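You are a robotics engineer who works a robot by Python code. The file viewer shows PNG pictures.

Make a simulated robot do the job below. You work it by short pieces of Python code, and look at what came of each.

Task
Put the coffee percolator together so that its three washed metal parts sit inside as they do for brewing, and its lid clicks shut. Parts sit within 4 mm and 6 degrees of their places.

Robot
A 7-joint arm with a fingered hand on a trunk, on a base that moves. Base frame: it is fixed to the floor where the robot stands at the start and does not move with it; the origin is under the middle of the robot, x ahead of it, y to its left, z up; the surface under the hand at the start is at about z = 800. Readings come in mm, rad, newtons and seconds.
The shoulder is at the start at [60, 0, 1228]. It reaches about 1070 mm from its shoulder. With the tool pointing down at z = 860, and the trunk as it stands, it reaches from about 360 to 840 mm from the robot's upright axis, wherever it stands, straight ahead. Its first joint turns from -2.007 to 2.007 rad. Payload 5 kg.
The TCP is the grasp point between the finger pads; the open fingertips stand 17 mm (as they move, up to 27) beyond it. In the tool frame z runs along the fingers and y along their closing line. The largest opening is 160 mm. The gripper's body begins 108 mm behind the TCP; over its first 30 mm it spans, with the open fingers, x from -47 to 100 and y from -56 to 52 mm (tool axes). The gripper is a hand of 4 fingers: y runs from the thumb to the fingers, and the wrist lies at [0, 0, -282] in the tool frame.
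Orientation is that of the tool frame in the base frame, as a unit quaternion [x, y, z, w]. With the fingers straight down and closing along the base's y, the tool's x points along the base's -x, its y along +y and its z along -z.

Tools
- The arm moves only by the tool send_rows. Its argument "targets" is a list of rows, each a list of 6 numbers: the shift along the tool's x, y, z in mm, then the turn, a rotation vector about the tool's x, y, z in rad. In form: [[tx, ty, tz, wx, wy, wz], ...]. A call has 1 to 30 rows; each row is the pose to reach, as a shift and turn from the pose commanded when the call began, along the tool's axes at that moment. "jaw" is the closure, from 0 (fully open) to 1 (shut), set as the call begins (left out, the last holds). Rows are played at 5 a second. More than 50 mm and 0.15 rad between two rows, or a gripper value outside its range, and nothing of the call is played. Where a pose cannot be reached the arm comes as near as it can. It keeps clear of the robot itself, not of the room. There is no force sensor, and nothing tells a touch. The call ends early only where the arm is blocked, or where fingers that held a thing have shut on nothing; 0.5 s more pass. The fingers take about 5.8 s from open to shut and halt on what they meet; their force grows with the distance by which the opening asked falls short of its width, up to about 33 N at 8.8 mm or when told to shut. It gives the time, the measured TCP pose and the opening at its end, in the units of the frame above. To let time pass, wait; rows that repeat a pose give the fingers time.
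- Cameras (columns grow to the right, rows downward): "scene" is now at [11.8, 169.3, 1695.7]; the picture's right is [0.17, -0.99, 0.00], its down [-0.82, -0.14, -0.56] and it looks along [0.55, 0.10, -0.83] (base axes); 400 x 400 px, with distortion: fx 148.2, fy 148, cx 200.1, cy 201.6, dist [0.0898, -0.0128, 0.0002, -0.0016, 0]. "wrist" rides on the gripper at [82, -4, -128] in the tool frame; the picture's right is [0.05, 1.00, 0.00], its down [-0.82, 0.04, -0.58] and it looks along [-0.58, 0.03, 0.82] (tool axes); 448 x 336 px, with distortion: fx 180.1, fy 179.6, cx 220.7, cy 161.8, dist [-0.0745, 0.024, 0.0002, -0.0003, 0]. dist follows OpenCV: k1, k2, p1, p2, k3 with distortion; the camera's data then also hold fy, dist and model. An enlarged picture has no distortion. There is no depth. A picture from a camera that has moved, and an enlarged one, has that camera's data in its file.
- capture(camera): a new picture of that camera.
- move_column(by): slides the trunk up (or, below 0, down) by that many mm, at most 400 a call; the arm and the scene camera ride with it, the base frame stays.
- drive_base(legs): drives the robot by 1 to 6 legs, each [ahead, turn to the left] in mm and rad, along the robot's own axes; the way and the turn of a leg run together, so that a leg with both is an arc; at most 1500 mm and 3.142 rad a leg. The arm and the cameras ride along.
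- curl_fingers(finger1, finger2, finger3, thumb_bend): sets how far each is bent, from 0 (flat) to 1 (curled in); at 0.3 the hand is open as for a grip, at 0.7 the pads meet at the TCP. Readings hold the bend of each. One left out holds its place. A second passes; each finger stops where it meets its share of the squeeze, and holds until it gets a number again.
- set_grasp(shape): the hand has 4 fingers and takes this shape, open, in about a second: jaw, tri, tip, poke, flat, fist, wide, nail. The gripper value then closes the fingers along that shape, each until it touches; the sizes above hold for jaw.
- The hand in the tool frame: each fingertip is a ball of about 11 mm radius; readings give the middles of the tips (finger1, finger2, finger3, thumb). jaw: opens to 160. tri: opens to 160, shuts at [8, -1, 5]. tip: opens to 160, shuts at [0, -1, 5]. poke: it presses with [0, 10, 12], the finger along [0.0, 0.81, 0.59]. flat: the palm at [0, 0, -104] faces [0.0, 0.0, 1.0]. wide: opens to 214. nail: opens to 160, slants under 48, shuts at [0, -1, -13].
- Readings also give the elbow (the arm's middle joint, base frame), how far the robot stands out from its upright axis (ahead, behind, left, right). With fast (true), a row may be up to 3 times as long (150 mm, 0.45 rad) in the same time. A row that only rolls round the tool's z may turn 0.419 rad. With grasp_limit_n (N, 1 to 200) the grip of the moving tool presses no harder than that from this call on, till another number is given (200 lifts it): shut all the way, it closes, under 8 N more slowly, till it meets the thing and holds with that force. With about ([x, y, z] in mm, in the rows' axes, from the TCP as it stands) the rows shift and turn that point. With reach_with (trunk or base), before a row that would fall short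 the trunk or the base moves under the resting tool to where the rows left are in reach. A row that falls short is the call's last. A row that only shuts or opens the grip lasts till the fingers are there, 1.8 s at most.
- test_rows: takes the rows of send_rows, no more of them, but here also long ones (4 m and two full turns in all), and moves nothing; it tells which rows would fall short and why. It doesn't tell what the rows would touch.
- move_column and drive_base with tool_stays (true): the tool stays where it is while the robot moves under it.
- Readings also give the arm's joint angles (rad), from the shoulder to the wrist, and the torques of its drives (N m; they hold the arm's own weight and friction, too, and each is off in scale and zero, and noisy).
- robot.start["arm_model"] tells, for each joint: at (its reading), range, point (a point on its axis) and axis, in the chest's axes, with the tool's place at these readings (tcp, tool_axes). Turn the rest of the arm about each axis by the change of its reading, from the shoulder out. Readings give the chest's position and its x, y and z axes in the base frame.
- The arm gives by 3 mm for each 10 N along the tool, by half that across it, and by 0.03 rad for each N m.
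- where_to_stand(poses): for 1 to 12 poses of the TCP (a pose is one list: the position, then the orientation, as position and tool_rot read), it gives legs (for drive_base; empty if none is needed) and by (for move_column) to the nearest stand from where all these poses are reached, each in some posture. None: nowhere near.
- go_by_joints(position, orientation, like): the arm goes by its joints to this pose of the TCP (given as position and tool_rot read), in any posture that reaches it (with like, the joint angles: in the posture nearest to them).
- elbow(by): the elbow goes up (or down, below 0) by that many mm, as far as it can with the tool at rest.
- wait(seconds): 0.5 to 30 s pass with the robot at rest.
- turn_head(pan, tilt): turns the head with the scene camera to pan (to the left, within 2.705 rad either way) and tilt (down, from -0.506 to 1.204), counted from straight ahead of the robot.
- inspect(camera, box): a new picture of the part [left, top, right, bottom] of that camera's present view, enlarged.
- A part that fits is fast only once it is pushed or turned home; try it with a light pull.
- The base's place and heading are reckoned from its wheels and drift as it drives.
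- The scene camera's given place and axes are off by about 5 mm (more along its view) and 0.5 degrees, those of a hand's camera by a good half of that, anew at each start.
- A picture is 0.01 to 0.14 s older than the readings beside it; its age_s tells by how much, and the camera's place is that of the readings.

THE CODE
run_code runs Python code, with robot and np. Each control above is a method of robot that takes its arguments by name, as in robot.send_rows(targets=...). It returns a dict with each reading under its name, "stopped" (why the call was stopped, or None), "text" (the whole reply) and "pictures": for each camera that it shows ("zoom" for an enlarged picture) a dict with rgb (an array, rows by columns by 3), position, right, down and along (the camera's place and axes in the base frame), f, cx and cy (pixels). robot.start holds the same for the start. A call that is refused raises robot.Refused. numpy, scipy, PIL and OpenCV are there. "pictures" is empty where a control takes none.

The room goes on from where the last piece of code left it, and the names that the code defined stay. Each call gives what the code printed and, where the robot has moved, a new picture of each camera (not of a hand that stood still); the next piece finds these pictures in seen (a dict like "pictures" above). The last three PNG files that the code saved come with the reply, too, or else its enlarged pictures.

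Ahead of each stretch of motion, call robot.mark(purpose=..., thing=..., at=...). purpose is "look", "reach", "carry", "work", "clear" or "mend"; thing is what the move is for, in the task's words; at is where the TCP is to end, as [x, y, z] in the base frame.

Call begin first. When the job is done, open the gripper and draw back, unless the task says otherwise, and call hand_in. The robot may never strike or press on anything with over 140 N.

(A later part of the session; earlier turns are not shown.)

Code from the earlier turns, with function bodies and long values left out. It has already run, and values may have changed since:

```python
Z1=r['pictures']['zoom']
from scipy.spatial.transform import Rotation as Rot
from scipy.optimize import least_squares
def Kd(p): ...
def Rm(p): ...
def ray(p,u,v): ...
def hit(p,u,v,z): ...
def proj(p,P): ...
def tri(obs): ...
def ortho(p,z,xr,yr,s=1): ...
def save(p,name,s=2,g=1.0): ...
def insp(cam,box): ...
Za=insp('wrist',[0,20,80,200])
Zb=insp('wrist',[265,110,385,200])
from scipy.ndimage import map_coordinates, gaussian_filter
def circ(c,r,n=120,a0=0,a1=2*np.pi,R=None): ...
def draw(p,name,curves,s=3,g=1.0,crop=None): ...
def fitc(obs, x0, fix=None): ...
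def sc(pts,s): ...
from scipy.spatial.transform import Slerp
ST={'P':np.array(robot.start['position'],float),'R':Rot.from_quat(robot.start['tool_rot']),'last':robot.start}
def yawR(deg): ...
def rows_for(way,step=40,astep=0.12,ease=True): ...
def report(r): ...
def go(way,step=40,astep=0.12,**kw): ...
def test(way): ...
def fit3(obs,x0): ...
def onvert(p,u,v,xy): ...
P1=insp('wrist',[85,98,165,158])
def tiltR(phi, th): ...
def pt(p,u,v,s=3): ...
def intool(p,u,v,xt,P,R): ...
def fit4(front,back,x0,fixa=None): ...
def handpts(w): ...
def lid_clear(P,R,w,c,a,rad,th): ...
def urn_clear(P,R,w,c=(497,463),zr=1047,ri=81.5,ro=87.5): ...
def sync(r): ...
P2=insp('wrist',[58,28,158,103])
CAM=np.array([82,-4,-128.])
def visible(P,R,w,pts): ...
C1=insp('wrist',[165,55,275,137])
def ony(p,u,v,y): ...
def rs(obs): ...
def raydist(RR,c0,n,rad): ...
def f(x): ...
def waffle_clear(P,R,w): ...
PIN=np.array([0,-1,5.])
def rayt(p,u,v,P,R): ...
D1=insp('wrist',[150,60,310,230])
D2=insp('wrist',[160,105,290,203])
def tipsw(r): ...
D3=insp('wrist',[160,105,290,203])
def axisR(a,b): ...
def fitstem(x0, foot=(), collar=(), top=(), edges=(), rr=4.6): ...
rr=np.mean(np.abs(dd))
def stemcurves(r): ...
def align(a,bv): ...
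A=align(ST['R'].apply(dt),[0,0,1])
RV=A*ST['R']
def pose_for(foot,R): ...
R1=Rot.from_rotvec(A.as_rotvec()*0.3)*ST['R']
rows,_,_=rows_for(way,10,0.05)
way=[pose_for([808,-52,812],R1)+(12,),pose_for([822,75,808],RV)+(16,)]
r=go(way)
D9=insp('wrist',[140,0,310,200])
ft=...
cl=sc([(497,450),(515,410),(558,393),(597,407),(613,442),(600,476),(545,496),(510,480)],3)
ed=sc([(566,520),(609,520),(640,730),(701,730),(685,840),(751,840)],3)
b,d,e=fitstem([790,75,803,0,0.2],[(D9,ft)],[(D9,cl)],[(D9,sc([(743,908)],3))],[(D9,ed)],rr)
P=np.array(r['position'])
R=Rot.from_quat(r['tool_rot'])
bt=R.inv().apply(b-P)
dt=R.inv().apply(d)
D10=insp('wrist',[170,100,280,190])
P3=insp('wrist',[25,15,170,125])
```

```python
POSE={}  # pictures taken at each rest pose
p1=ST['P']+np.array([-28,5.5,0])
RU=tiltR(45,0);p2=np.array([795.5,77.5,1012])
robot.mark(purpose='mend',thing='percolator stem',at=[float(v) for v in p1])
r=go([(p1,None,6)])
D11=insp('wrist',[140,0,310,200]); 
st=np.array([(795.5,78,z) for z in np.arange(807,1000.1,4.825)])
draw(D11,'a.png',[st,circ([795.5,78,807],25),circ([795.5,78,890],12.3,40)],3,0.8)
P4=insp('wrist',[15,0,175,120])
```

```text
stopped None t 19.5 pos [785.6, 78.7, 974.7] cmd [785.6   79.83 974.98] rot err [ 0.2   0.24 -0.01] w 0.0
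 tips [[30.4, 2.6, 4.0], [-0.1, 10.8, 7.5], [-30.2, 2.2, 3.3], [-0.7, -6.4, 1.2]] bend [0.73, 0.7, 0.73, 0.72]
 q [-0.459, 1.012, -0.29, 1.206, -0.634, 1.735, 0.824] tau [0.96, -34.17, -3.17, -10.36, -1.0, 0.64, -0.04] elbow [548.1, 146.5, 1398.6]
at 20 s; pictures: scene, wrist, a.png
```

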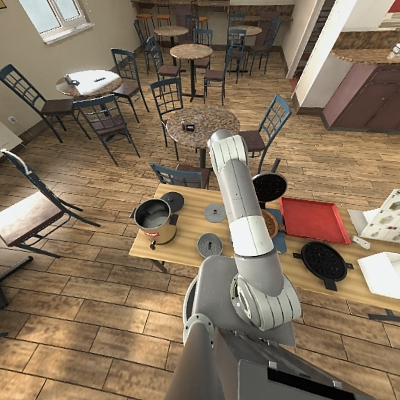

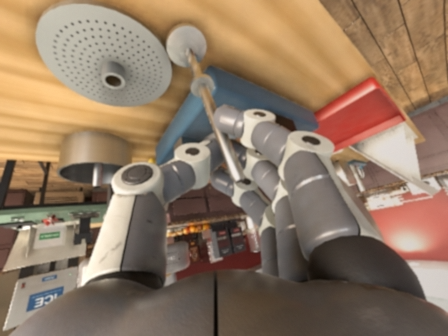

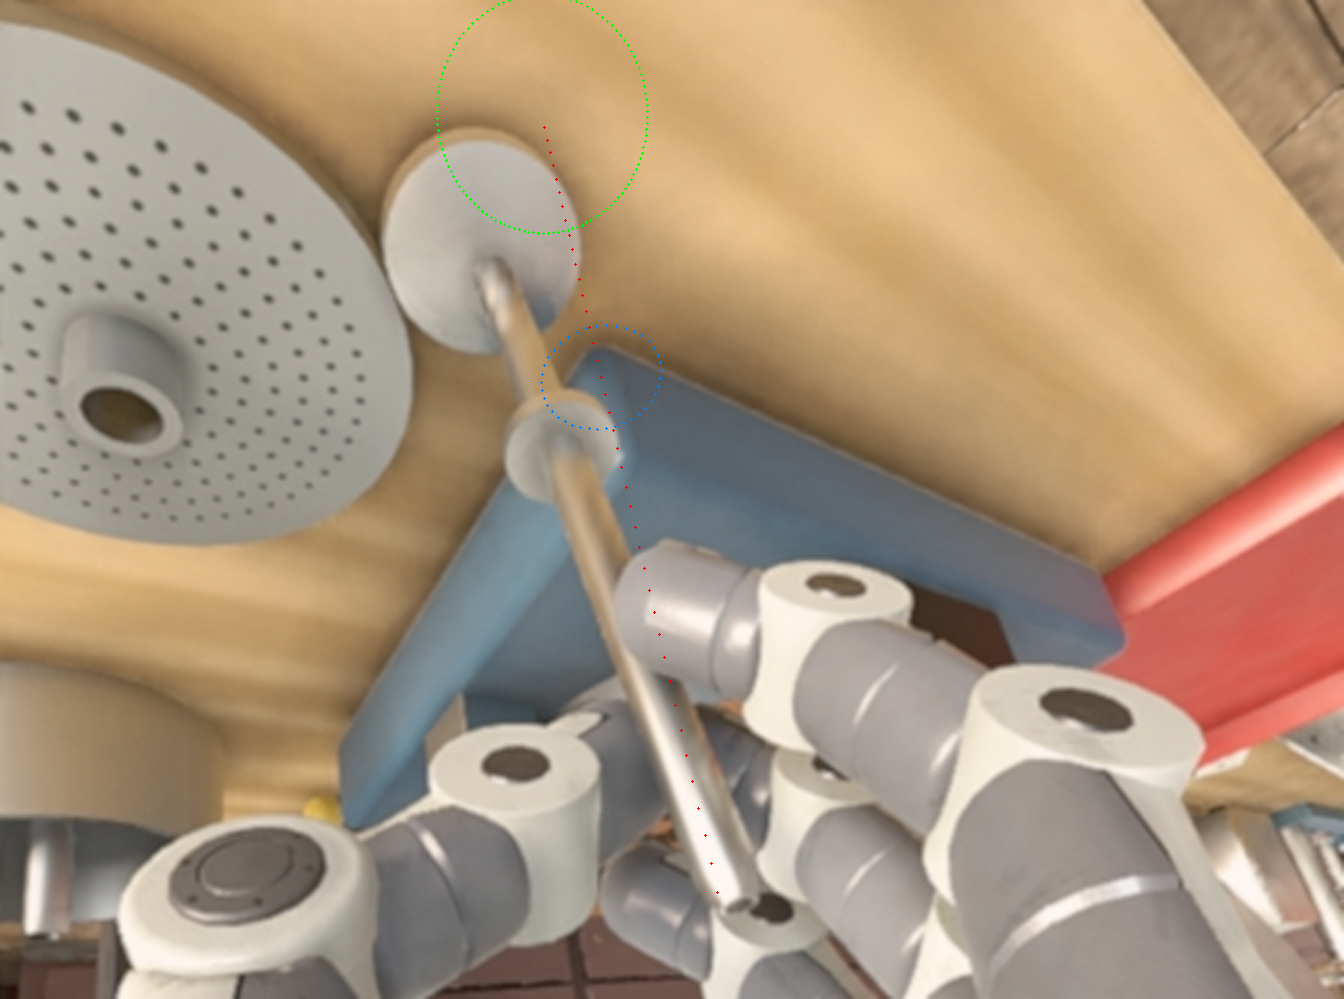

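```python
from scipy import ndimage as ndi
def holes(p,c,z,rmin,rmax,thr=0.8):
    g=p['rgb'].astype(float).mean(2);bg=ndi.median_filter(g,15);q=ndi.gaussian_filter(g,0.6)/bg
    lab,nn=ndi.label(q<thr);out=[]
    for i in range(1,nn+1):
        m=ndi.binary_dilation(lab==i)
        if m.sum()>160: continue
        w=np.clip(1-q,0,1)*m;v,u=ndi.center_of_mass(w);X=hit(p,u,v,z)
        if rmin<np.hypot(X[0]-c[0],X[1]-c[1])<rmax: out.append((u,v))
    return np.array(out)
def ringfit(p,uv,c,z):
    X=np.array([hit(p,u,v,z) for u,v in uv])[:,:2]
    best=None
    for dx in np.arange(-6,6.1,1.5):
      for dy in np.arange(-6,6.1,1.5):
        rho=np.linalg.norm(X-np.array(c)-[dx,dy],axis=1);sco=abs(np.exp(2j*np.pi*rho/8.0).sum())
        if best is None or sco>best[0]: best=(sco,np.array(c)+[dx,dy])
    c=best[1];rho=np.linalg.norm(X-c,axis=1);r0=np.angle(np.exp(2j*np.pi*rho/8).sum())*8/2/np.pi
    k=np.round((rho-r0)/8)
    s=least_squares(lambda x:np.linalg.norm(X-x[:2],axis=1)-x[2]-x[3]*k,[*c,r0,8],loss='cauchy',f_scale=.3)
    return s.x,np.median(np.abs(s.fun)),len(X)
HS={}
for nm,p in dict(P1=P1,P2=P2,P3=P3,P4=P4).items():
    HS[nm]=holes(p,(689.5,153),807,18,66);print(nm,ringfit(p,HS[nm],(689.5,153),807))
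ft=sc([(482,139),(432,150),(396,190),(384,250),(400,305),(440,342),(490,353),(545,326),(572,290),(581,245),(565,190),(527,151)],3)
cl=sc([(505,457),(522,418),(565,401),(603,415),(620,450),(606,483),(553,503),(518,487)],3)
ed=sc([(570,520),(613,520),(641,730),(702,730),(684,840),(750,840)],3)
for q in (5,4.85,4.7):
    b,d,e=fitstem([770,80,803,0,0.2],[(D11,ft)],[(D11,cl)],[(D11,sc([(740,906)],3))],[(D11,ed)],q)
    P=np.array(r['position']);R=Rot.from_quat(r['tool_rot']);bt=R.inv().apply(b-P);dt=R.inv().apply(d)
    print(q,b,d,e,bt,dt,[round(float(np.linalg.norm(np.cross(t-bt,dt))),1) for t in np.array(r['fingertips'])])
```

```text
P1 (array([688.23, 152.09,  -1.99,   7.99]), np.float64(0.029202431701694564), 145)
P2 (array([689.5 , 154.22,  -2.07,   8.02]), np.float64(0.028988846436316607), 192)
P3 (array([689.38, 152.53,  -2.01,   8.04]), np.float64(0.03715782119906308), 182)
P4 (array([688.9 , 153.91,  -2.03,   8.  ]), np.float64(0.04058932381574465), 184)
5 [781.    90.79 843.14] [0.4  0.19 0.9 ] 5.561765233873271 [ 69.8  -40.41 104.74] [-0.1   0.24 -0.97] [33.2, 64.4, 90.2, 59.8]
4.85 [780.97  90.78 843.07] [0.4  0.19 0.9 ] 5.534570354108042 [ 69.81 -40.44 104.81] [-0.1   0.24 -0.97] [33.2, 64.3, 90.1, 59.7]
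4.7 [780.93  90.78 843.01] [0.4  0.19 0.9 ] 5.508051348818761 [ 69.81 -40.47 104.88] [-0.1   0.24 -0.97] [33.1, 64.3, 90.0, 59.6]
at 20 s; pictures: none, as the robot has not moved
```

```python
def fitstem(x0,foot=(),collar=(),top=(),edges=(),rr=5,tips=None):
    RFo,RC,RT,RE=rs(foot),rs(collar),rs(top),rs(edges)
    def f(x):
        d=axisR(x[3],x[4]).apply([0,0,1]);o=[]
        for RR,s,rad in ((RFo,7.5,25),(RC,90.3,12.2)):
            c0=x[:3]+d*s
            for c,w in RR:
                t=((c0-c)@d)/(w@d);o+=list(np.linalg.norm(c+w*t[:,None]-c0,axis=1)-rad)
        for c,w in RT:
            for ww in w: o+=list(2*np.cross(x[:3]+d*200-c,ww))
        for c,w in RE:
            for i,ww in enumerate(w):
                m=np.cross(ww,d);m/=np.linalg.norm(m);m*=np.sign(m@w[i^1]);o.append(3*((x[:3]-c)@m-rr))
        return np.array(o)
    s=least_squares(f,x0,x_scale=[1,1,1,.01,.01]);return s.x[:3],axisR(*s.x[3:]).apply([0,0,1]),np.sqrt(np.mean(s.fun**2))
for q in (5,4.85,4.7):
    b,d,e=fitstem([770,80,803,0,0.2],[(D11,ft)],[(D11,cl)],[(D11,sc([(740,906)],3))],[(D11,ed)],q)
    P=np.array(r['position']);R=Rot.from_quat(r['tool_rot']);bt=R.inv().apply(b-P);dt=R.inv().apply(d)
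    print(q,b,d,e,bt,dt,[round(float(np.linalg.norm(np.cross(t-bt,dt))),1) for t in np.array(r['fingertips'])])
# hole pattern
x=ringfit(P2,HS['P2'],(689.5,153),807)[0];X=np.array([hit(P2,u,v,807) for u,v in HS['P2']])[:,:2]-x[:2]
rho=np.linalg.norm(X,axis=1);an=np.degrees(np.arctan2(X[:,1],X[:,0]))%360
for k in range(22,63,8):
    a=np.sort(an[abs(rho-k)<2]);print(k,len(a),a[:3],360/np.median(np.diff(a)))
print(np.array(P4['position']),R.inv().apply(np.array(P4['position'])-P),np.round(R.inv().apply(Rm(P4)),4).tolist())
```

```text
5 [763.71  80.56 806.9 ] [ 0.18 -0.02  0.98] 0.9673119258759693 [ 71.89 -48.5  145.32] [-0.38  0.31 -0.87] [19.4, 12.5, 36.3, 13.4]
4.85 [763.86  80.65 807.25] [ 0.18 -0.01  0.98] 0.8572167673622745 [ 71.85 -48.44 144.95] [-0.38  0.31 -0.87] [18.9, 13.1, 37.0, 13.7]
4.7 [764.    80.75 807.6 ] [ 0.18 -0.01  0.98] 0.777140236626023 [ 71.81 -48.37 144.56] [-0.38  0.31 -0.87] [18.3, 13.8, 37.6, 14.0]
22 19 [19.49 41.96 64.48] 16.014233603145044
30 22 [ 5.3  21.57 37.93] 22.00491806200729
38 28 [ 9.99 22.7  35.58] 27.98495426328515
46 34 [ 2.33 12.9  23.48] 33.98985804099613
54 41 [ 3.57 12.39 21.11] 41.00566064346379
62 47 [ 6.61 14.21 21.87] 46.991108038043194
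[ 891.9  164.7 1035.3] [  80.47   -3.94 -126.  ] [[0.0517, 0.9987, -0.0004], [-0.8156, 0.0419, -0.5771], [-0.5763, 0.0301, 0.8167]]
at 20 s; pictures: none, as the robot has not moved
```

```python
RCT=np.array([[0.0517,0.9987,0.0],[-0.8150,0.0422,-0.5780],[-0.5772,0.0298,0.8161]]);u_,_,v_=np.linalg.svd(RCT);RCT=u_@v_
def toolpose(p):
    R=Rot.from_matrix(Rm(p).T@RCT);return np.array(p['position'])-R.apply(CAM),R
model=[]
for k,nn in zip(range(22,63,8),(16,22,28,34,41,47)):
    a=np.radians(an[abs(rho-k)<.5]);ph=np.angle(np.exp(1j*a*nn).sum())/nn
    model+=[(k*np.cos(ph+2*np.pi*i/nn),k*np.sin(ph+2*np.pi*i/nn),0) for i in range(nn)]
model=np.array(model)
HS['Z1']=holes(Z1,(689.5,153),807,18,66,0.9);HS['Za']=holes(Za,(689.5,153),807,18,66,0.9)
pics=dict(Z1=Z1,P1=P1,P2=P2,P3=P3,P4=P4);COR={}
for nm,p in pics.items():
    x=ringfit(p,HS[nm],(689.5,153),807)[0];X=np.array([hit(p,u,v,807) for u,v in HS[nm]])[:,:2]-x[:2]
    D=np.linalg.norm(X[:,None]-model[None,:,:2],axis=2);ok=D.min(1)<1.0
    COR[nm]=(HS[nm][ok],model[D.argmin(1)[ok]])
    uv,M=COR[nm]
    s=least_squares(lambda y:(proj(p,Rot.from_rotvec(y[3:]).apply(M)+y[:3])-uv).ravel(),[689,153,807,0,0,0],x_scale=[1,1,1,.01,.01,.01],loss='soft_l1',f_scale=.1)
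    print(nm,ok.sum(),s.x[:3],np.degrees(s.x[3:]),np.std(s.fun),'cam',p['position'])
def fixcam(p,h):
    q=dict(p);M=Rm(p);q['position']=np.array(p['position'])+M.T@h[:3]
    M2=Rot.from_rotvec(h[3:]).as_matrix().T@M;q['right'],q['down'],q['along']=M2;return q
def fb(y):
    o=[]
    for nm,p in pics.items():
        uv,M=COR[nm];c=y[6:9]+(np.r_[y[10:12],0] if nm in('Z1','P1') else 0);yaw=y[9]+(y[12] if nm in('Z1','P1') else 0)
        i=list(pics).index(nm);q=fixcam(p,y[:6]+y[13+6*i:19+6*i])
        o+=list(((proj(q,Rot.from_rotvec([0,0,yaw]).apply(M)+c)-uv)/0.25).ravel())
        o+=list(y[13+6*i:19+6*i]/[.6,.6,.6,.0015,.0015,.0015])
    o+=list(y[:6]/[2,2,4,.004,.004,.004])+list(y[10:13]/[2,2,.005])
    return np.array(o)
y0=np.zeros(13+6*len(pics));y0[6:9]=[689,153,807]
s=least_squares(fb,y0,x_scale='jac');sd=np.sqrt(np.diag(np.linalg.inv(s.jac.T@s.jac)))
print(s.x[:3],np.degrees(s.x[3:6]),s.x[6:13]);print('sd',sd[:3],np.degrees(sd[3:6]),sd[6:13]);print(s.x[13:].reshape(-1,6)*[1,1,1,57,57,57])
```

```text
Z1 101 [690.84 150.47 807.21] [ 0.06 -0.18 -0.  ] 0.1040689876820227 cam [ 424.1  196.3 1294.1]
P1 140 [688.58 151.79 806.35] [0.05 0.1  0.03] 0.14376774333928083 cam [ 441.1  433.4 1293.5]
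P2 185 [689.39 154.61 807.77] [-0.02  0.09 -0.03] 0.1364346150449555 cam [ 612.4  435.5 1293.7]
P3 179 [690.51 152.53 808.14] [ 0.1  -0.08 -0.1 ] 0.14810998466530975 cam [ 921.2  157.6 1034.6]
P4 181 [688.99 153.9  807.11] [ 0.11 -0.13 -0.12] 0.1216262692137041 cam [ 891.9  164.7 1035.3]
[-0.75 -0.01 -1.06] [-0.1   0.07 -0.04] [689.7  153.73 808.3   -0.     0.17  -2.71   0.  ]
sd [0.58 1.81 1.61] [0.04 0.09 0.07] [0.75 0.59 2.31 0.   0.85 0.86 0.  ]
[[ 0.26 -0.3  -0.2   0.09  0.04 -0.02]
 [-0.02  0.48 -0.06 -0.04 -0.07 -0.05]
 [-0.28 -0.19  0.26  0.   -0.05  0.03]
 [-1.06 -0.11  0.4  -0.01  0.02  0.03]
 [ 1.03  0.12 -0.43 -0.05  0.06  0.01]]
at 20 s; pictures: none, as the robot has not moved
```

```python
HE=s.x[:6].copy()
b,d,e=fitstem([770,80,803,0,0.2],[(D11,ft)],[(D11,cl)],[(D11,sc([(740,906)],3))],[(D11,ed)],4.6)
P,R=toolpose(D11);print(P,r['position']);bt=R.inv().apply(b-P);dt=R.inv().apply(d);print(bt,dt)
RV=align(ST['R'].apply(dt),[0,0,1])*ST['R']
way=[pose_for([792,74,820],RV)+(5,)]
robot.mark(purpose='carry',thing='percolator stem',at=[float(v) for v in way[-1][0]])
r=go(way,astep=0.03)
D12=insp('wrist',[140,0,310,200])
def stemcurves(p):
    P,R=toolpose(p);bb=P+R.apply(bt);dd=R.apply(dt)
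    Rr=align([0,0,1],dd).as_matrix()
    return [np.array([bb+dd*s for s in np.linspace(7,200,40)]),circ(bb+dd*7.5,25,R=Rr),circ(bb+dd*90.3,12.3,40,R=Rr)]
draw(D12,'a.png',stemcurves(D12),3,0.8)
```

```text
[783.81  77.23 973.74] [785.6, 78.7, 974.7]
[ 73.02 -48.47 142.28] [-0.38  0.31 -0.87]
stopped None t 21.4 pos [780.7, 71.5, 985.7] cmd [780.69  72.09 986.72] rot err [ 0.16 -0.07 -0.18] w 0.0
 tips [[30.2, 1.7, 3.2], [-0.1, 10.8, 7.5], [-30.2, 2.2, 3.3], [-0.7, -6.4, 1.2]] bend [0.73, 0.7, 0.73, 0.72]
 q [-0.518, 0.857, -0.316, 1.445, -0.565, 1.431, 1.065] tau [0.79, -31.96, -3.29, -9.65, -0.82, 0.26, 0.06] elbow [513.5, 147.9, 1452.9]
at 21 s; pictures: scene, wrist, a.png
```

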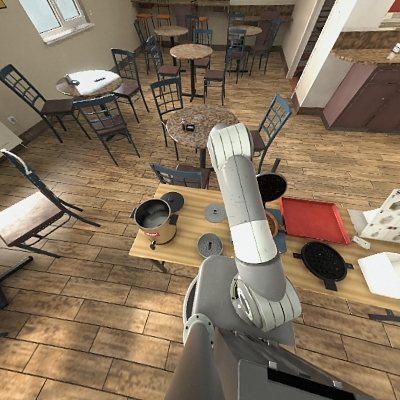

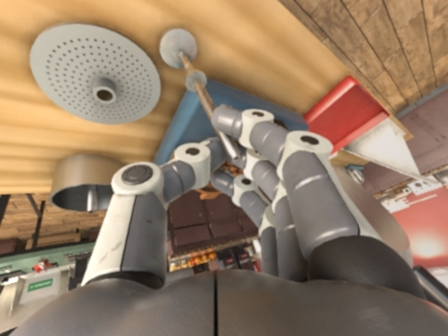

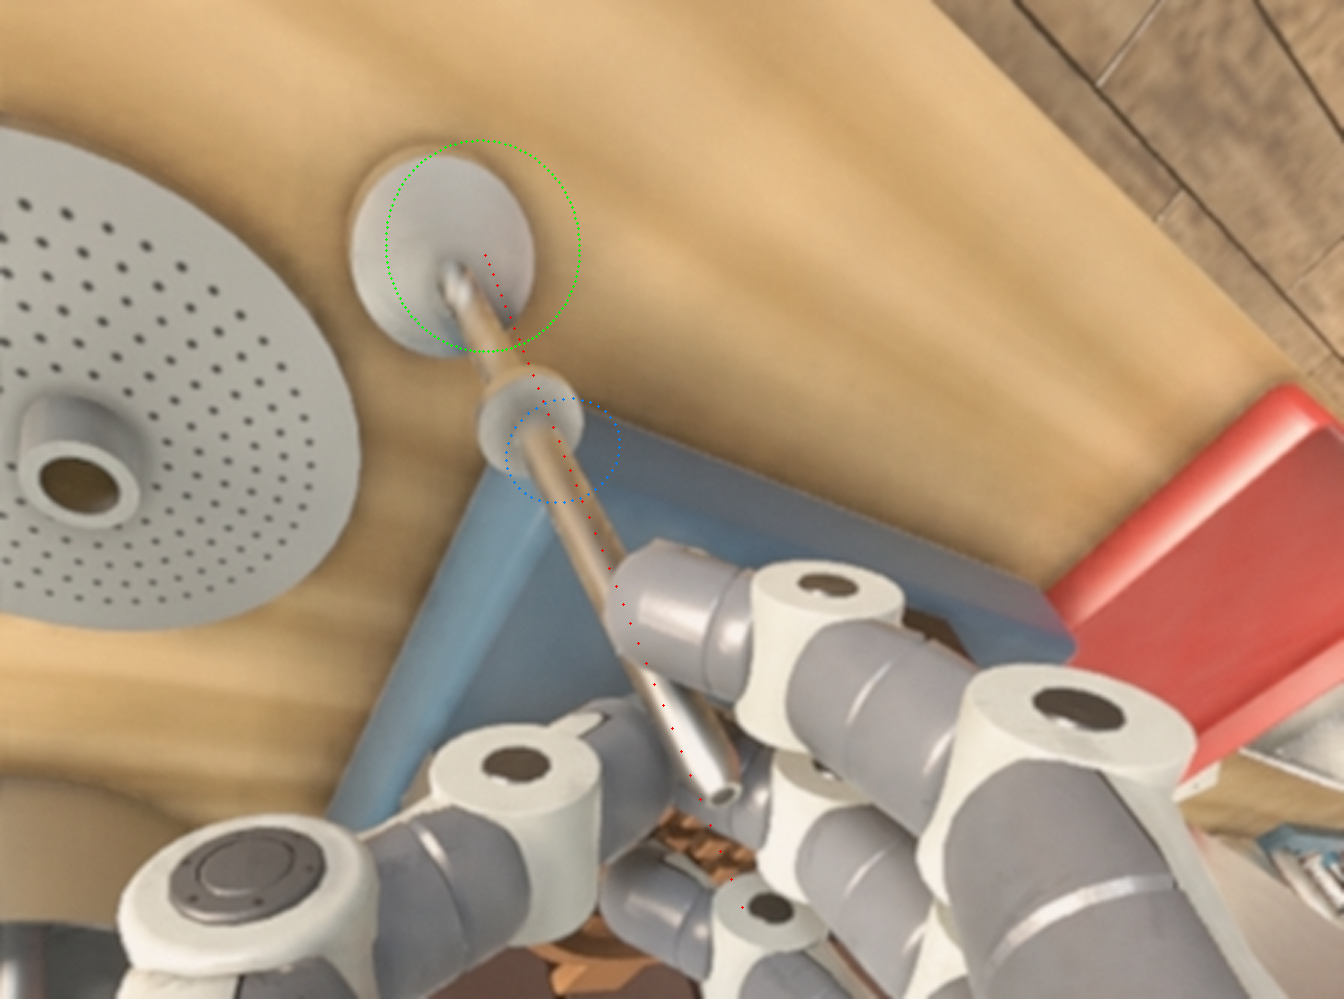

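```python
ft=sc([(440,154),(395,165),(363,203),(351,255),(367,310),(403,345),(445,357),(500,335),(525,300),(535,257),(520,200),(485,166)],3)
cl=sc([(478,428),(494,392),(535,376),(569,389),(584,420),(572,452),(525,476),(491,458)],3)
b,d,e=fitstem([780,80,803,0,0.1],[(D12,ft)],[(D12,cl)],[(D12,sc([(724,795)],3))])
print(b,d,np.degrees(np.arccos(d[2])),e)
P,R=toolpose(D12);print(P,r['position']);bt=R.inv().apply(b-P);dt=R.inv().apply(d)
for t in np.array(r['fingertips']):
    s_=(t-bt)@dt;v=t-bt-s_*dt;print(round(s_,1),'axis pt',bt+s_*dt,'v',v,round(np.linalg.norm(v),1))
def rodw(p,X,dirn,half=9):
    w=X-np.array(p['position']);m=np.cross(w,dirn);m/=np.linalg.norm(m);t=np.linspace(-half,half,181);G=0
    for s_ in np.linspace(-2,2,5):
        uv=proj(p,X+s_*np.array(dirn)+np.outer(t,m))
        I=np.stack([map_coordinates(p['rgb'][...,c].astype(float),[uv[:,1],uv[:,0]],order=3) for c in range(3)],1);G=G+np.linalg.norm(np.gradient(I,axis=0),axis=1)
    L=(t<-3.8);Rr=(t>3.8);return t[L][G[L].argmax()],t[Rr][G[Rr].argmax()]
for nm,p in dict(C1=C1,D1=D1,D2=D2).items():
    print(nm,[np.round(rodw(p,np.array([801.5,-114.3,z]),[0,0,1]),1).tolist() for z in (930,950,970,985)])
D13=insp('wrist',[170,95,270,175]); save(D13,'b.png',3,0.8)
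```

```text
[776.67  74.83 800.8 ] [ 0.07 -0.03  1.  ] 4.72422042811901 0.44766904315746225
[778.62  69.91 986.24] [780.7, 71.5, 985.7]
173.3 axis pt [13.9   2.    9.32] v [16.3  -0.3  -6.12] 17.4
182.7 axis pt [10.91  5.5   1.17] v [-11.01   5.3    6.33] 13.8
192.7 axis pt [ 7.69  9.27 -7.59] v [-37.89  -7.07  10.89] 40.1
181.9 axis pt [11.15  5.22  1.84] v [-11.85 -11.62  -0.64] 16.6
C1 [[-4.7, 4.9], [-4.7, 5.0], [-4.7, 3.8], [-4.5, 4.9]]
D1 [[-4.9, 3.8], [-4.8, 3.8], [-5.0, 4.0], [-4.8, 3.8]]
D2 [[-4.5, 3.9], [-4.5, 4.1], [-4.5, 4.1], [-4.2, 4.1]]
at 21 s; pictures: b.png
```

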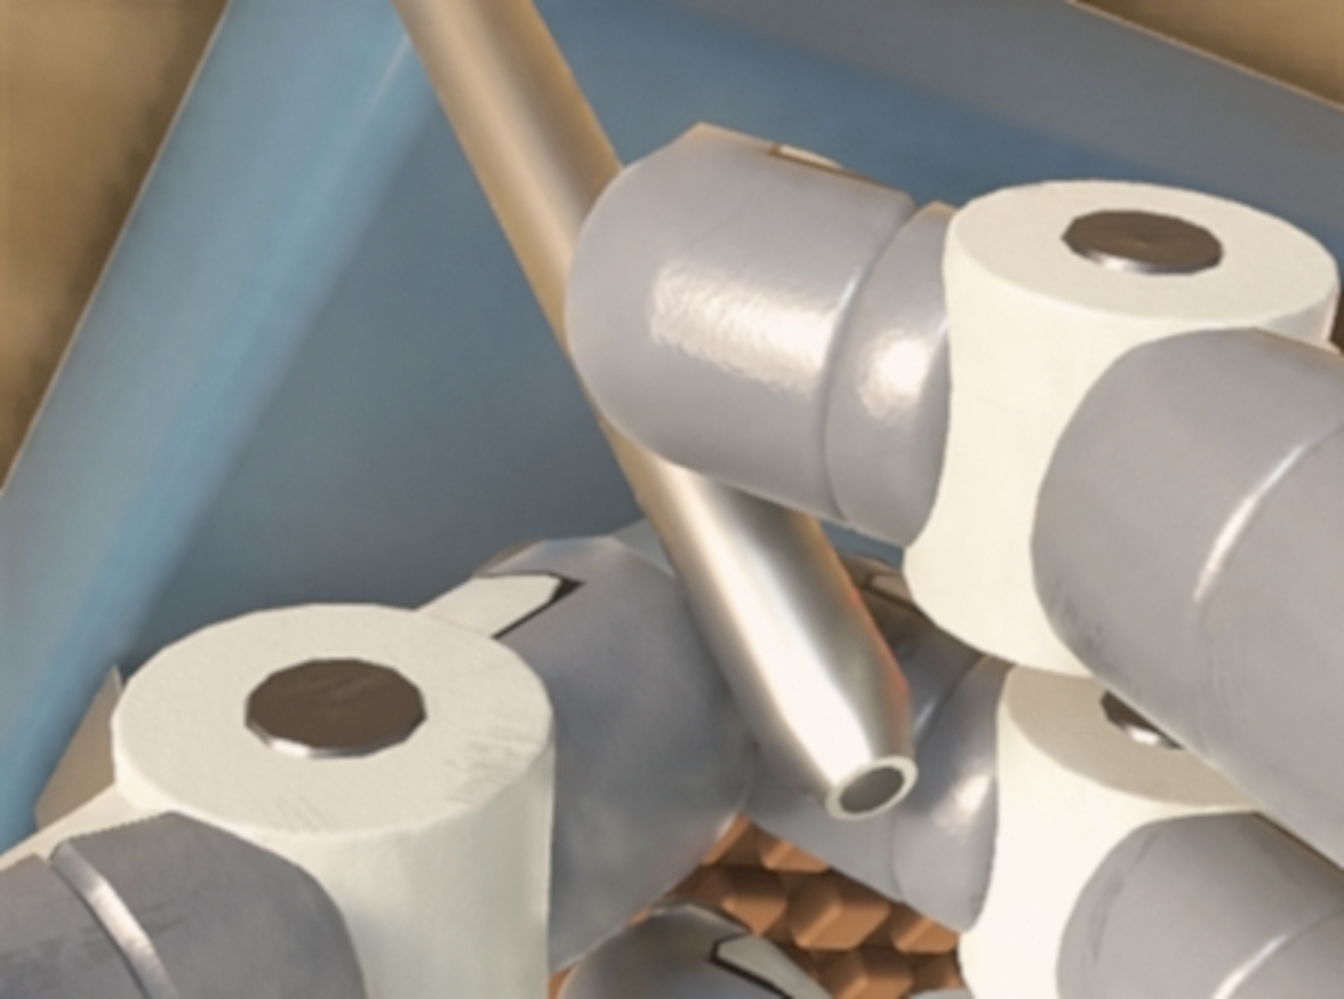

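```python
print('at the first pinch',toolpose(D2)[0],toolpose(D3)[0],toolpose(D1)[0],toolpose(C1)[0])
robot.mark(purpose='mend',thing='percolator stem',at=[float(v) for v in ST['P']])
r=go([(ST['P'],None)]*3,jaw=0.78)
D14=insp('wrist',[140,0,310,200])
def upright(c): return [np.array([(c[0],c[1],c[2]+z) for z in np.linspace(7.5,200,41)]),circ([c[0],c[1],c[2]+7.5],25),circ([c[0],c[1],c[2]+90.3],12.2,40)]
draw(D14,'a.png',upright((776.7,74.8,799.5)),3,0.8)
```

```text
at the first pinch [ 802.18 -116.3   971.76] [ 805.01 -115.21  971.12] [ 821.92  -96.58 1001.71] [ 834.91   75.06 1179.12]
stopped None t 22.7 pos [780.5, 71.7, 985.7] cmd [780.69  72.09 986.72] rot err [ 0.16 -0.07 -0.18] w 34.3
 tips [[30.3, 27.8, 6.4], [0.1, 27.7, 5.6], [-29.8, 27.8, 6.1], [0.0, -29.9, 4.2]] bend [0.61, 0.61, 0.61, 0.62]
 q [-0.52, 0.857, -0.316, 1.445, -0.565, 1.431, 1.065] tau [0.85, -31.33, -3.15, -9.92, -0.89, 0.3, 0.01] elbow [513.5, 147.9, 1452.9]
at 23 s; pictures: scene, wrist, a.png
```

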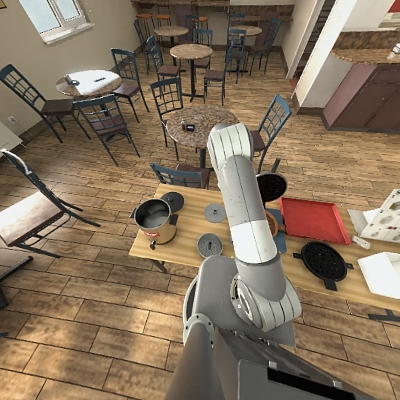

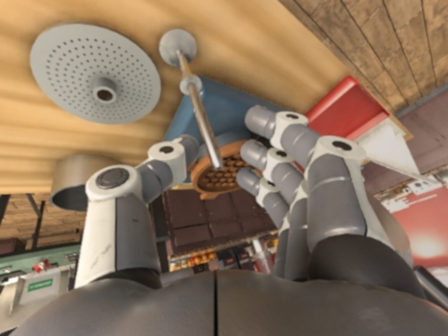

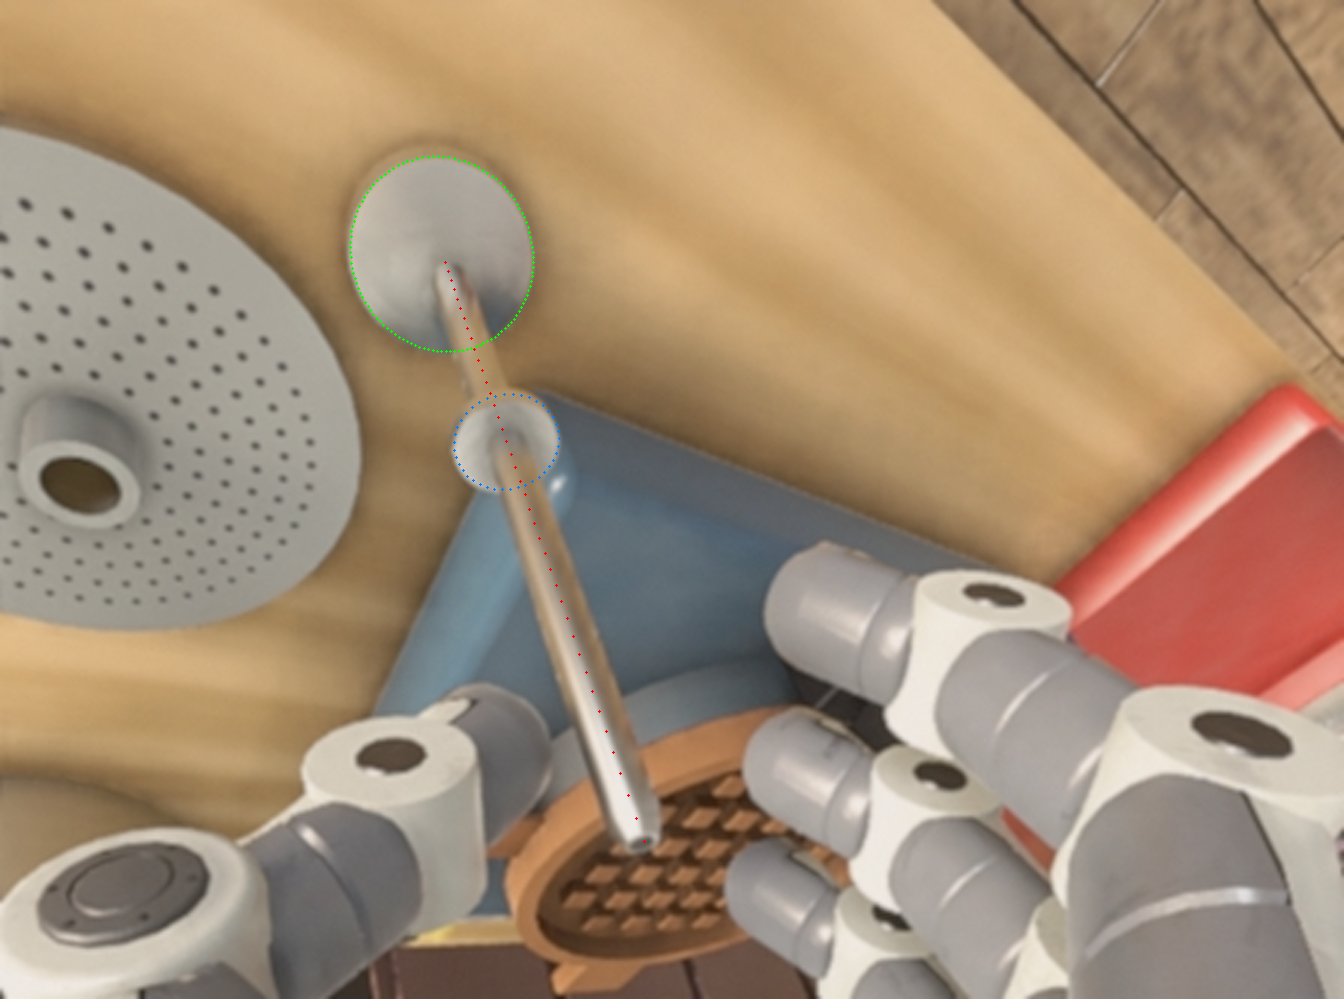

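```python
ft=sc([(438,155),(395,167),(362,203),(349,253),(366,308),(403,342),(445,353),(498,334),(523,300),(534,257),(519,202),(484,168)],3)
c1=fitc([(fixcam(D14,HE),ft)],[777,75,807,25],{2:807.5})[0];print(c1,onvert(*pt(fixcam(D14,HE),640,843),c1[:2]))
OFF=ST['P']-toolpose(D14)[0];print(OFF)
RU=tiltR(45,0);G=np.array([776.3,75.3,972])-RU.apply(PIN)+OFF*0.8
robot.mark(purpose='mend',thing='percolator stem',at=[float(v) for v in G])
Rm1=Slerp([0,1],Rot.concatenate([ST['R'],RU]))(0.9)
r=go([(ST['P']*.1+G*.9,Rm1),(G,RU,0.6)],astep=0.07,jaw=0.84)
D15=insp('wrist',[165,50,275,200])
draw(fixcam(D15,HE),'a.png',upright((776.3,75.3,800)),3,0.8)
P,R=toolpose(D15);print(P,R.inv().apply(np.array([776.3,75.3,972])-P))
```

```text
[776.52  75.64 807.5   25.35] [776.12  76.1  999.82]
[2.24 2.03 0.45]
stopped None t 25.1 pos [777.1, 75.0, 976.4] cmd [778.8   76.22 977.36] rot err [-0.24  0.27  0.18] w 25.8
 tips [[31.0, 22.7, 6.2], [0.6, 23.0, 5.8], [-30.0, 23.1, 7.6], [-0.3, -25.6, 3.8]] bend [0.64, 0.64, 0.64, 0.63]
 q [-0.166, 0.618, -0.04, 1.777, -0.201, 0.876, 0.663] tau [1.15, -27.53, 0.58, -10.44, -0.11, 0.11, -0.04] elbow [482.2, 38.5, 1518.6]
[776.55  71.99 975.63] [ 2.19 -2.51  3.62]
at 25 s; pictures: scene, wrist, a.png
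```

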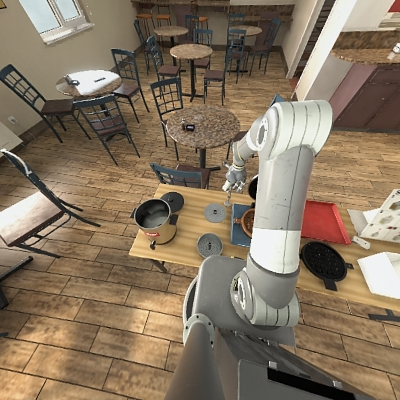

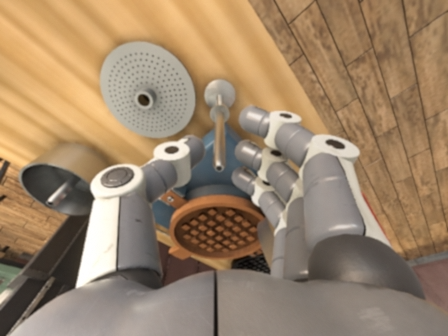

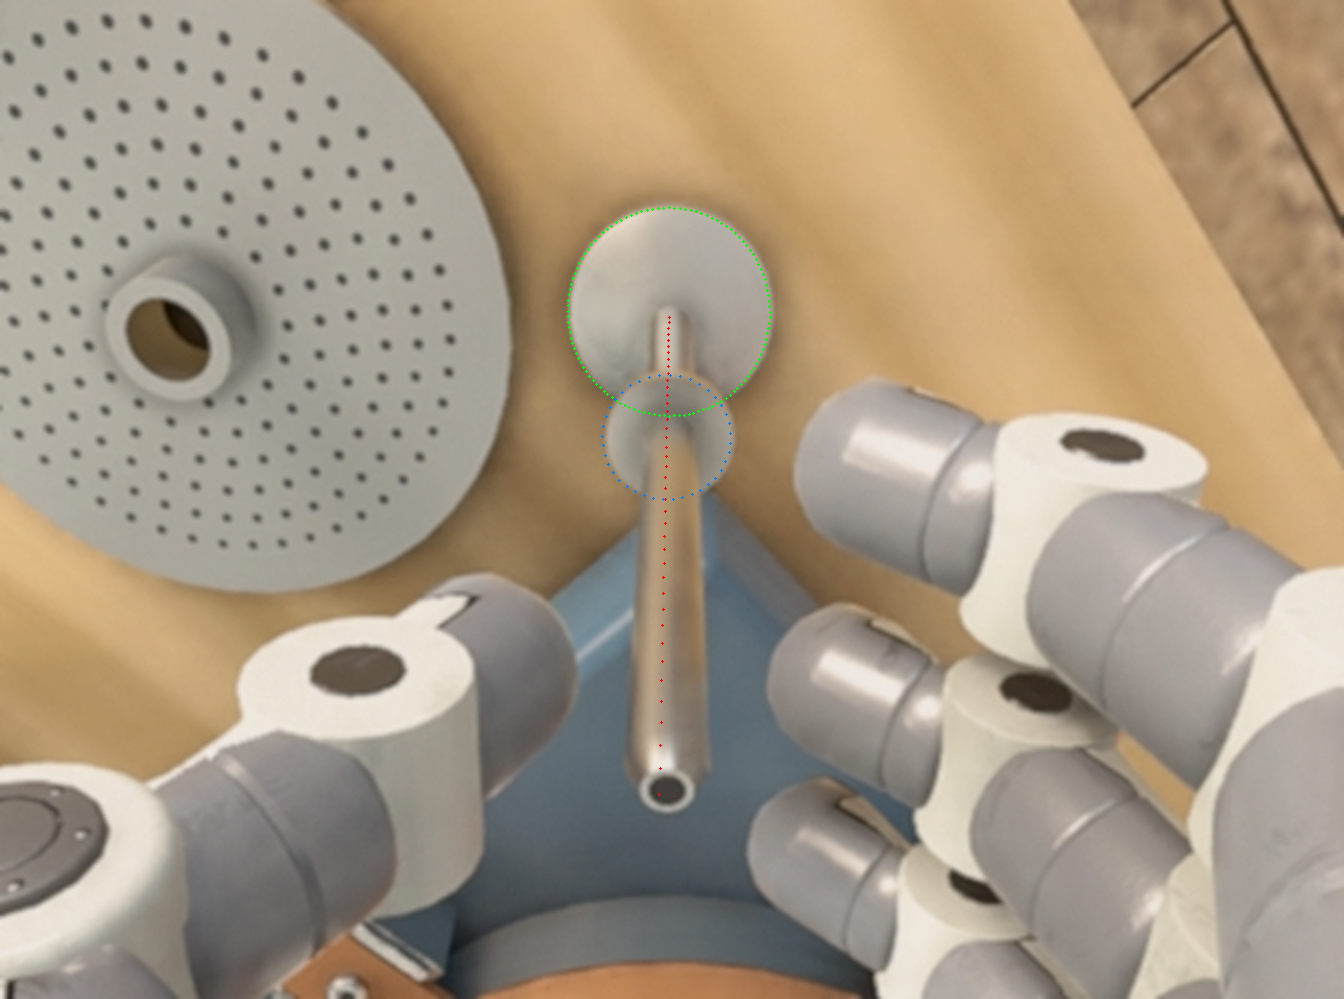

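```python
def rayT(p,u,v):
    P,R=toolpose(p);return R.inv().apply(ray(fixcam(p,HE),u,v))
tn=np.array([[30,23,6.2],[0,23,6.2],[-30,23,6.2],[0,-25.5,4]]);to=np.array([[30,90.4,6.4],[0,90.4,6.4],[-30,90.4,6.4],[0,-92.2,4.3]])
sil=[(D15,tn[0],0,[(794,470),(803,425),(830,394),(808,512),(840,540)]),(D15,tn[1],0,[(767,686),(778,648),(810,615),(782,722),(808,745)]),(D15,tn[2],0,[(748,848),(760,812),(788,787),(760,882)]),
 (D15,tn[3],1,[(579,675),(565,622),(530,585),(565,720)]),
 (Zb,to[0],0,[(580,180),(593,120),(640,70),(590,230)]),(Zb,to[1],0,[(448,490),(463,440),(505,403),(455,535)]),(Zb,to[2],0,[(346,760),(358,712),(395,677)]),
 (P1,to[3],1,[(518*1.5,(1220-666)*1.5),(500*1.5,(1135-666)*1.5),(440*1.5,(1078-666)*1.5)])]
SR=[(t,k,np.array([rayT(*pt(p,*q)) for q in ps])) for p,t,k,ps in sil]
def ff(x):
    return np.concatenate([np.linalg.norm(np.cross(t-x[:3],w),axis=1)-x[3+k] for t,k,w in SR])
s2_=least_squares(ff,[82,-4,-128,11,12]);print(s2_.x,np.std(s2_.fun),'BA camera',CAM+RCT.T@HE[:3])
# joint caps: equal spacing of 30 mm along x
caps=np.array([rayT(*pt(D15,*q)) for q in ((1102,445),(1035,692),(978,884))])
s3=least_squares(lambda x:np.concatenate([np.cross(x+[30-30*i,0,0],caps[i]) for i in range(3)]),[-70,40,115]);print('finger2 cap from camera',s3.x,s3.fun)
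# thumb joint cylinder: near face and far face
nf=np.array([rayT(*pt(D15,*q)) for q in ((239,690),(270,640),(365,617),(440,630),(476,675),(440,718),(355,737),(300,732))]);ffc=np.array([rayT(*pt(D15,*q)) for q in ((484,840),(465,880),(420,905),(368,916))])
zc=128-19.5
def fcyl(x):
    o=[]
    for W_,xx in ((nf,x[0]),(ffc,x[1])):
        Q=W_*(xx/W_[:,0])[:,None];o+=list(np.hypot(Q[:,1]-x[2],Q[:,2]-zc)-x[3])
    return o
s4=least_squares(fcyl,[-68,-96,-33,12]);print('thumb cyl',s4.x,'mid',s4.x[:2].mean())
w=rayT(*pt(D15,667,790));w2=rayT(*pt(D15,670,312));print('top dir',w/w[2],'foot dir',w2/w2[2])
topc=sc([(639,790),(667,768),(695,790),(667,813)],3);print(fitc([(fixcam(D15,HE),topc)],[776,75,1000,3],{2:1000}),tri([pt(fixcam(D15,HE),667,790),pt(fixcam(D14,HE),640,843)]))
```

```text
[  82.92   -3.56 -129.04    9.7    12.97] 0.26607823149848636 BA camera [  82.58   -4.79 -128.85]
finger2 cap from camera [-70.99  45.42 114.47] [-0.13 -0.06 -0.02 -0.17  0.06 -0.13  0.26  0.03  0.22]
thumb cyl [-68.58 -92.97 -31.08  12.52] mid -80.77799096424384
top dir [-0.76  0.03  1.  ] foot dir [-0.26  0.01  1.  ]
(array([ 777.26,   75.03, 1000.  ,    3.19]), 0.02317532904439991) (array([ 777.14,   75.99, 1000.33]), [0.7586159507604856, 0.7586159507603859])
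at 25 s; pictures: none, as the robot has not moved
```

```python
CT=np.array([82.6,-3.9,-129.0])
def rel(p,X):
    q=fixcam(p,HE);return toolpose(p)[1].inv().apply(np.array(X)-q['position'])+CT
print(rel(D15,[777.2,75.2,972]))
r=go([(ST['P']+RU.apply([2.8,0.2,0]),None,2)],jaw=0.88)
D16=insp('wrist',[165,50,275,200]);q=fixcam(D16,HE)
draw(q,'a.png',upright((777.1,75.2,800)),3,0.8)
print(rel(D16,[777.2,75.2,972]))
```

```text
[ 2.78 -0.91  3.47]
stopped None t 25.9 pos [780.9, 75.9, 977.3] cmd [780.92  78.06 977.36] rot err [-0.24  0.27  0.03] w 18.6
 tips [[29.3, 18.8, 5.7], [-0.4, 18.7, 5.5], [-29.8, 18.1, 5.6], [0.0, -19.2, 2.3]] bend [0.66, 0.66, 0.66, 0.66]
 q [-0.169, 0.621, -0.042, 1.766, -0.202, 0.885, 0.663] tau [1.13, -28.07, 0.24, -10.18, -0.21, -0.12, 0.02] elbow [483.2, 46.0, 1519.2]
[-1.06  1.    4.16]
at 26 s; pictures: scene, wrist, a.png
```

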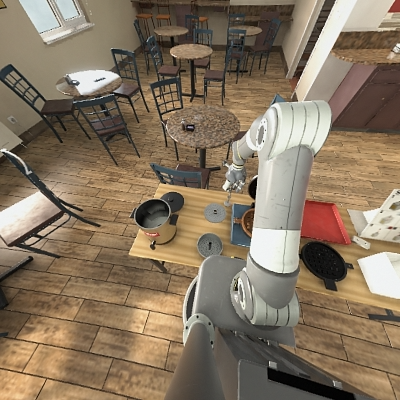

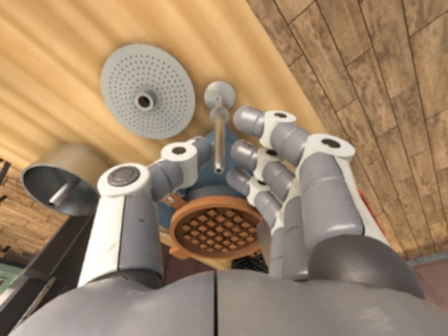

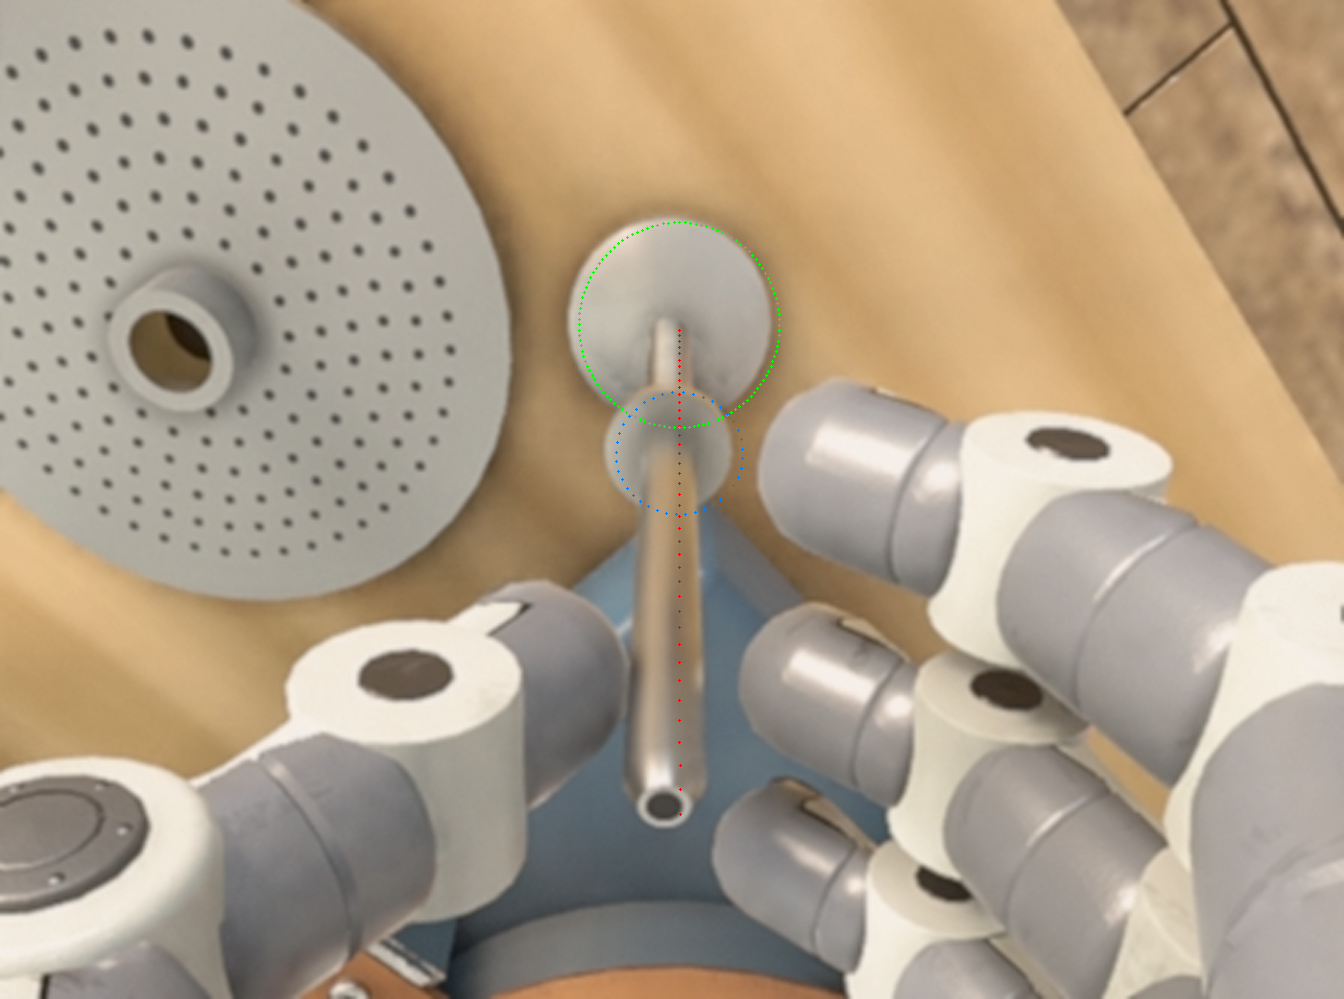

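```python
P5=fixcam(insp('wrist',[95,38,200,143]),HE)
def spreader_pose(p,c=(689,154),z=808,thr=.8):
    H=holes(p,c,z,18,66,thr);x=ringfit(p,H,c,z)[0];X=np.array([hit(p,u,v,z) for u,v in H])[:,:2]-x[:2]
    D=np.linalg.norm(X[:,None]-model[None,:,:2],axis=2);ok=D.min(1)<1.5;uv,M=H[ok],model[D.argmin(1)[ok]]
    s=least_squares(lambda y:(proj(p,Rot.from_rotvec(y[3:]).apply(M)+y[:3])-uv).ravel(),[x[0],x[1],z,0,0,0],x_scale=[1,1,1,.01,.01,.01],loss='soft_l1',f_scale=.1)
    return s.x[:3],np.degrees(s.x[3:]),ok.sum(),np.std(s.fun)
print(spreader_pose(P5),spreader_pose(fixcam(P4,HE)),spreader_pose(fixcam(D14,HE)))
for z in (999.5,1000.5):
    X=hit(*pt(q,664,805),z);print(z,X,rel(D16,X-[0,0,28]))
ft=sc([(568,325),(597,247),(668,217),(740,246),(772,322),(745,392),(598,395)],3)
c1=fitc([(q,ft)],[777,75,807,25],{2:807.5})[0];print(c1,rel(D16,[c1[0],c1[1],972]))
```

```text
(array([688.7 , 155.54, 807.9 ]), array([ 0.04,  0.07, -0.05]), np.int64(186), np.float64(0.16529092731985304)) (array([688.98, 154.68, 807.69]), array([ 0.06, -0.03, -0.06]), np.int64(181), np.float64(0.12162625433571836)) (array([689.2 , 154.23, 807.67]), array([ 0.06,  0.02, -0.09]), np.int64(119), np.float64(0.14822532635552693))
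999.5 [776.38  77.13 999.5 ] [-0.27 -0.94  4.66]
1000.5 [ 776.92   77.71 1000.5 ] [ 0.52 -0.97  3.66]
[775.91  77.33 807.5   25.4 ] [-0.46 -1.41  4.16]
at 26 s; pictures: 095_zoom.png
```

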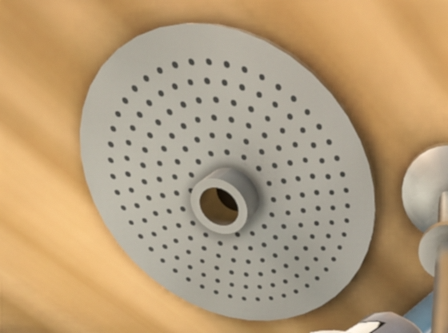

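```python
r=go([(ST['P'],None)]*4,jaw=1.0,grasp_limit_n=5)
D17=insp('wrist',[165,50,275,200]);save(D17,'a.png',3,0.8)
```

```text
stopped None t 27.6 pos [781.0, 75.9, 977.3] cmd [780.92  78.06 977.36] rot err [-0.24  0.27  0.03] w 1.5
 tips [[29.9, 8.8, 5.8], [0.1, 14.6, 6.5], [-30.3, 7.3, 6.5], [0.2, -14.3, 3.6]] bend [0.71, 0.68, 0.71, 0.69]
 q [-0.169, 0.621, -0.042, 1.766, -0.202, 0.885, 0.665] tau [1.01, -28.08, 0.08, -10.24, -0.25, 0.0, 0.0] elbow [483.2, 46.0, 1519.2]
at 28 s; pictures: scene, wrist, a.png
```

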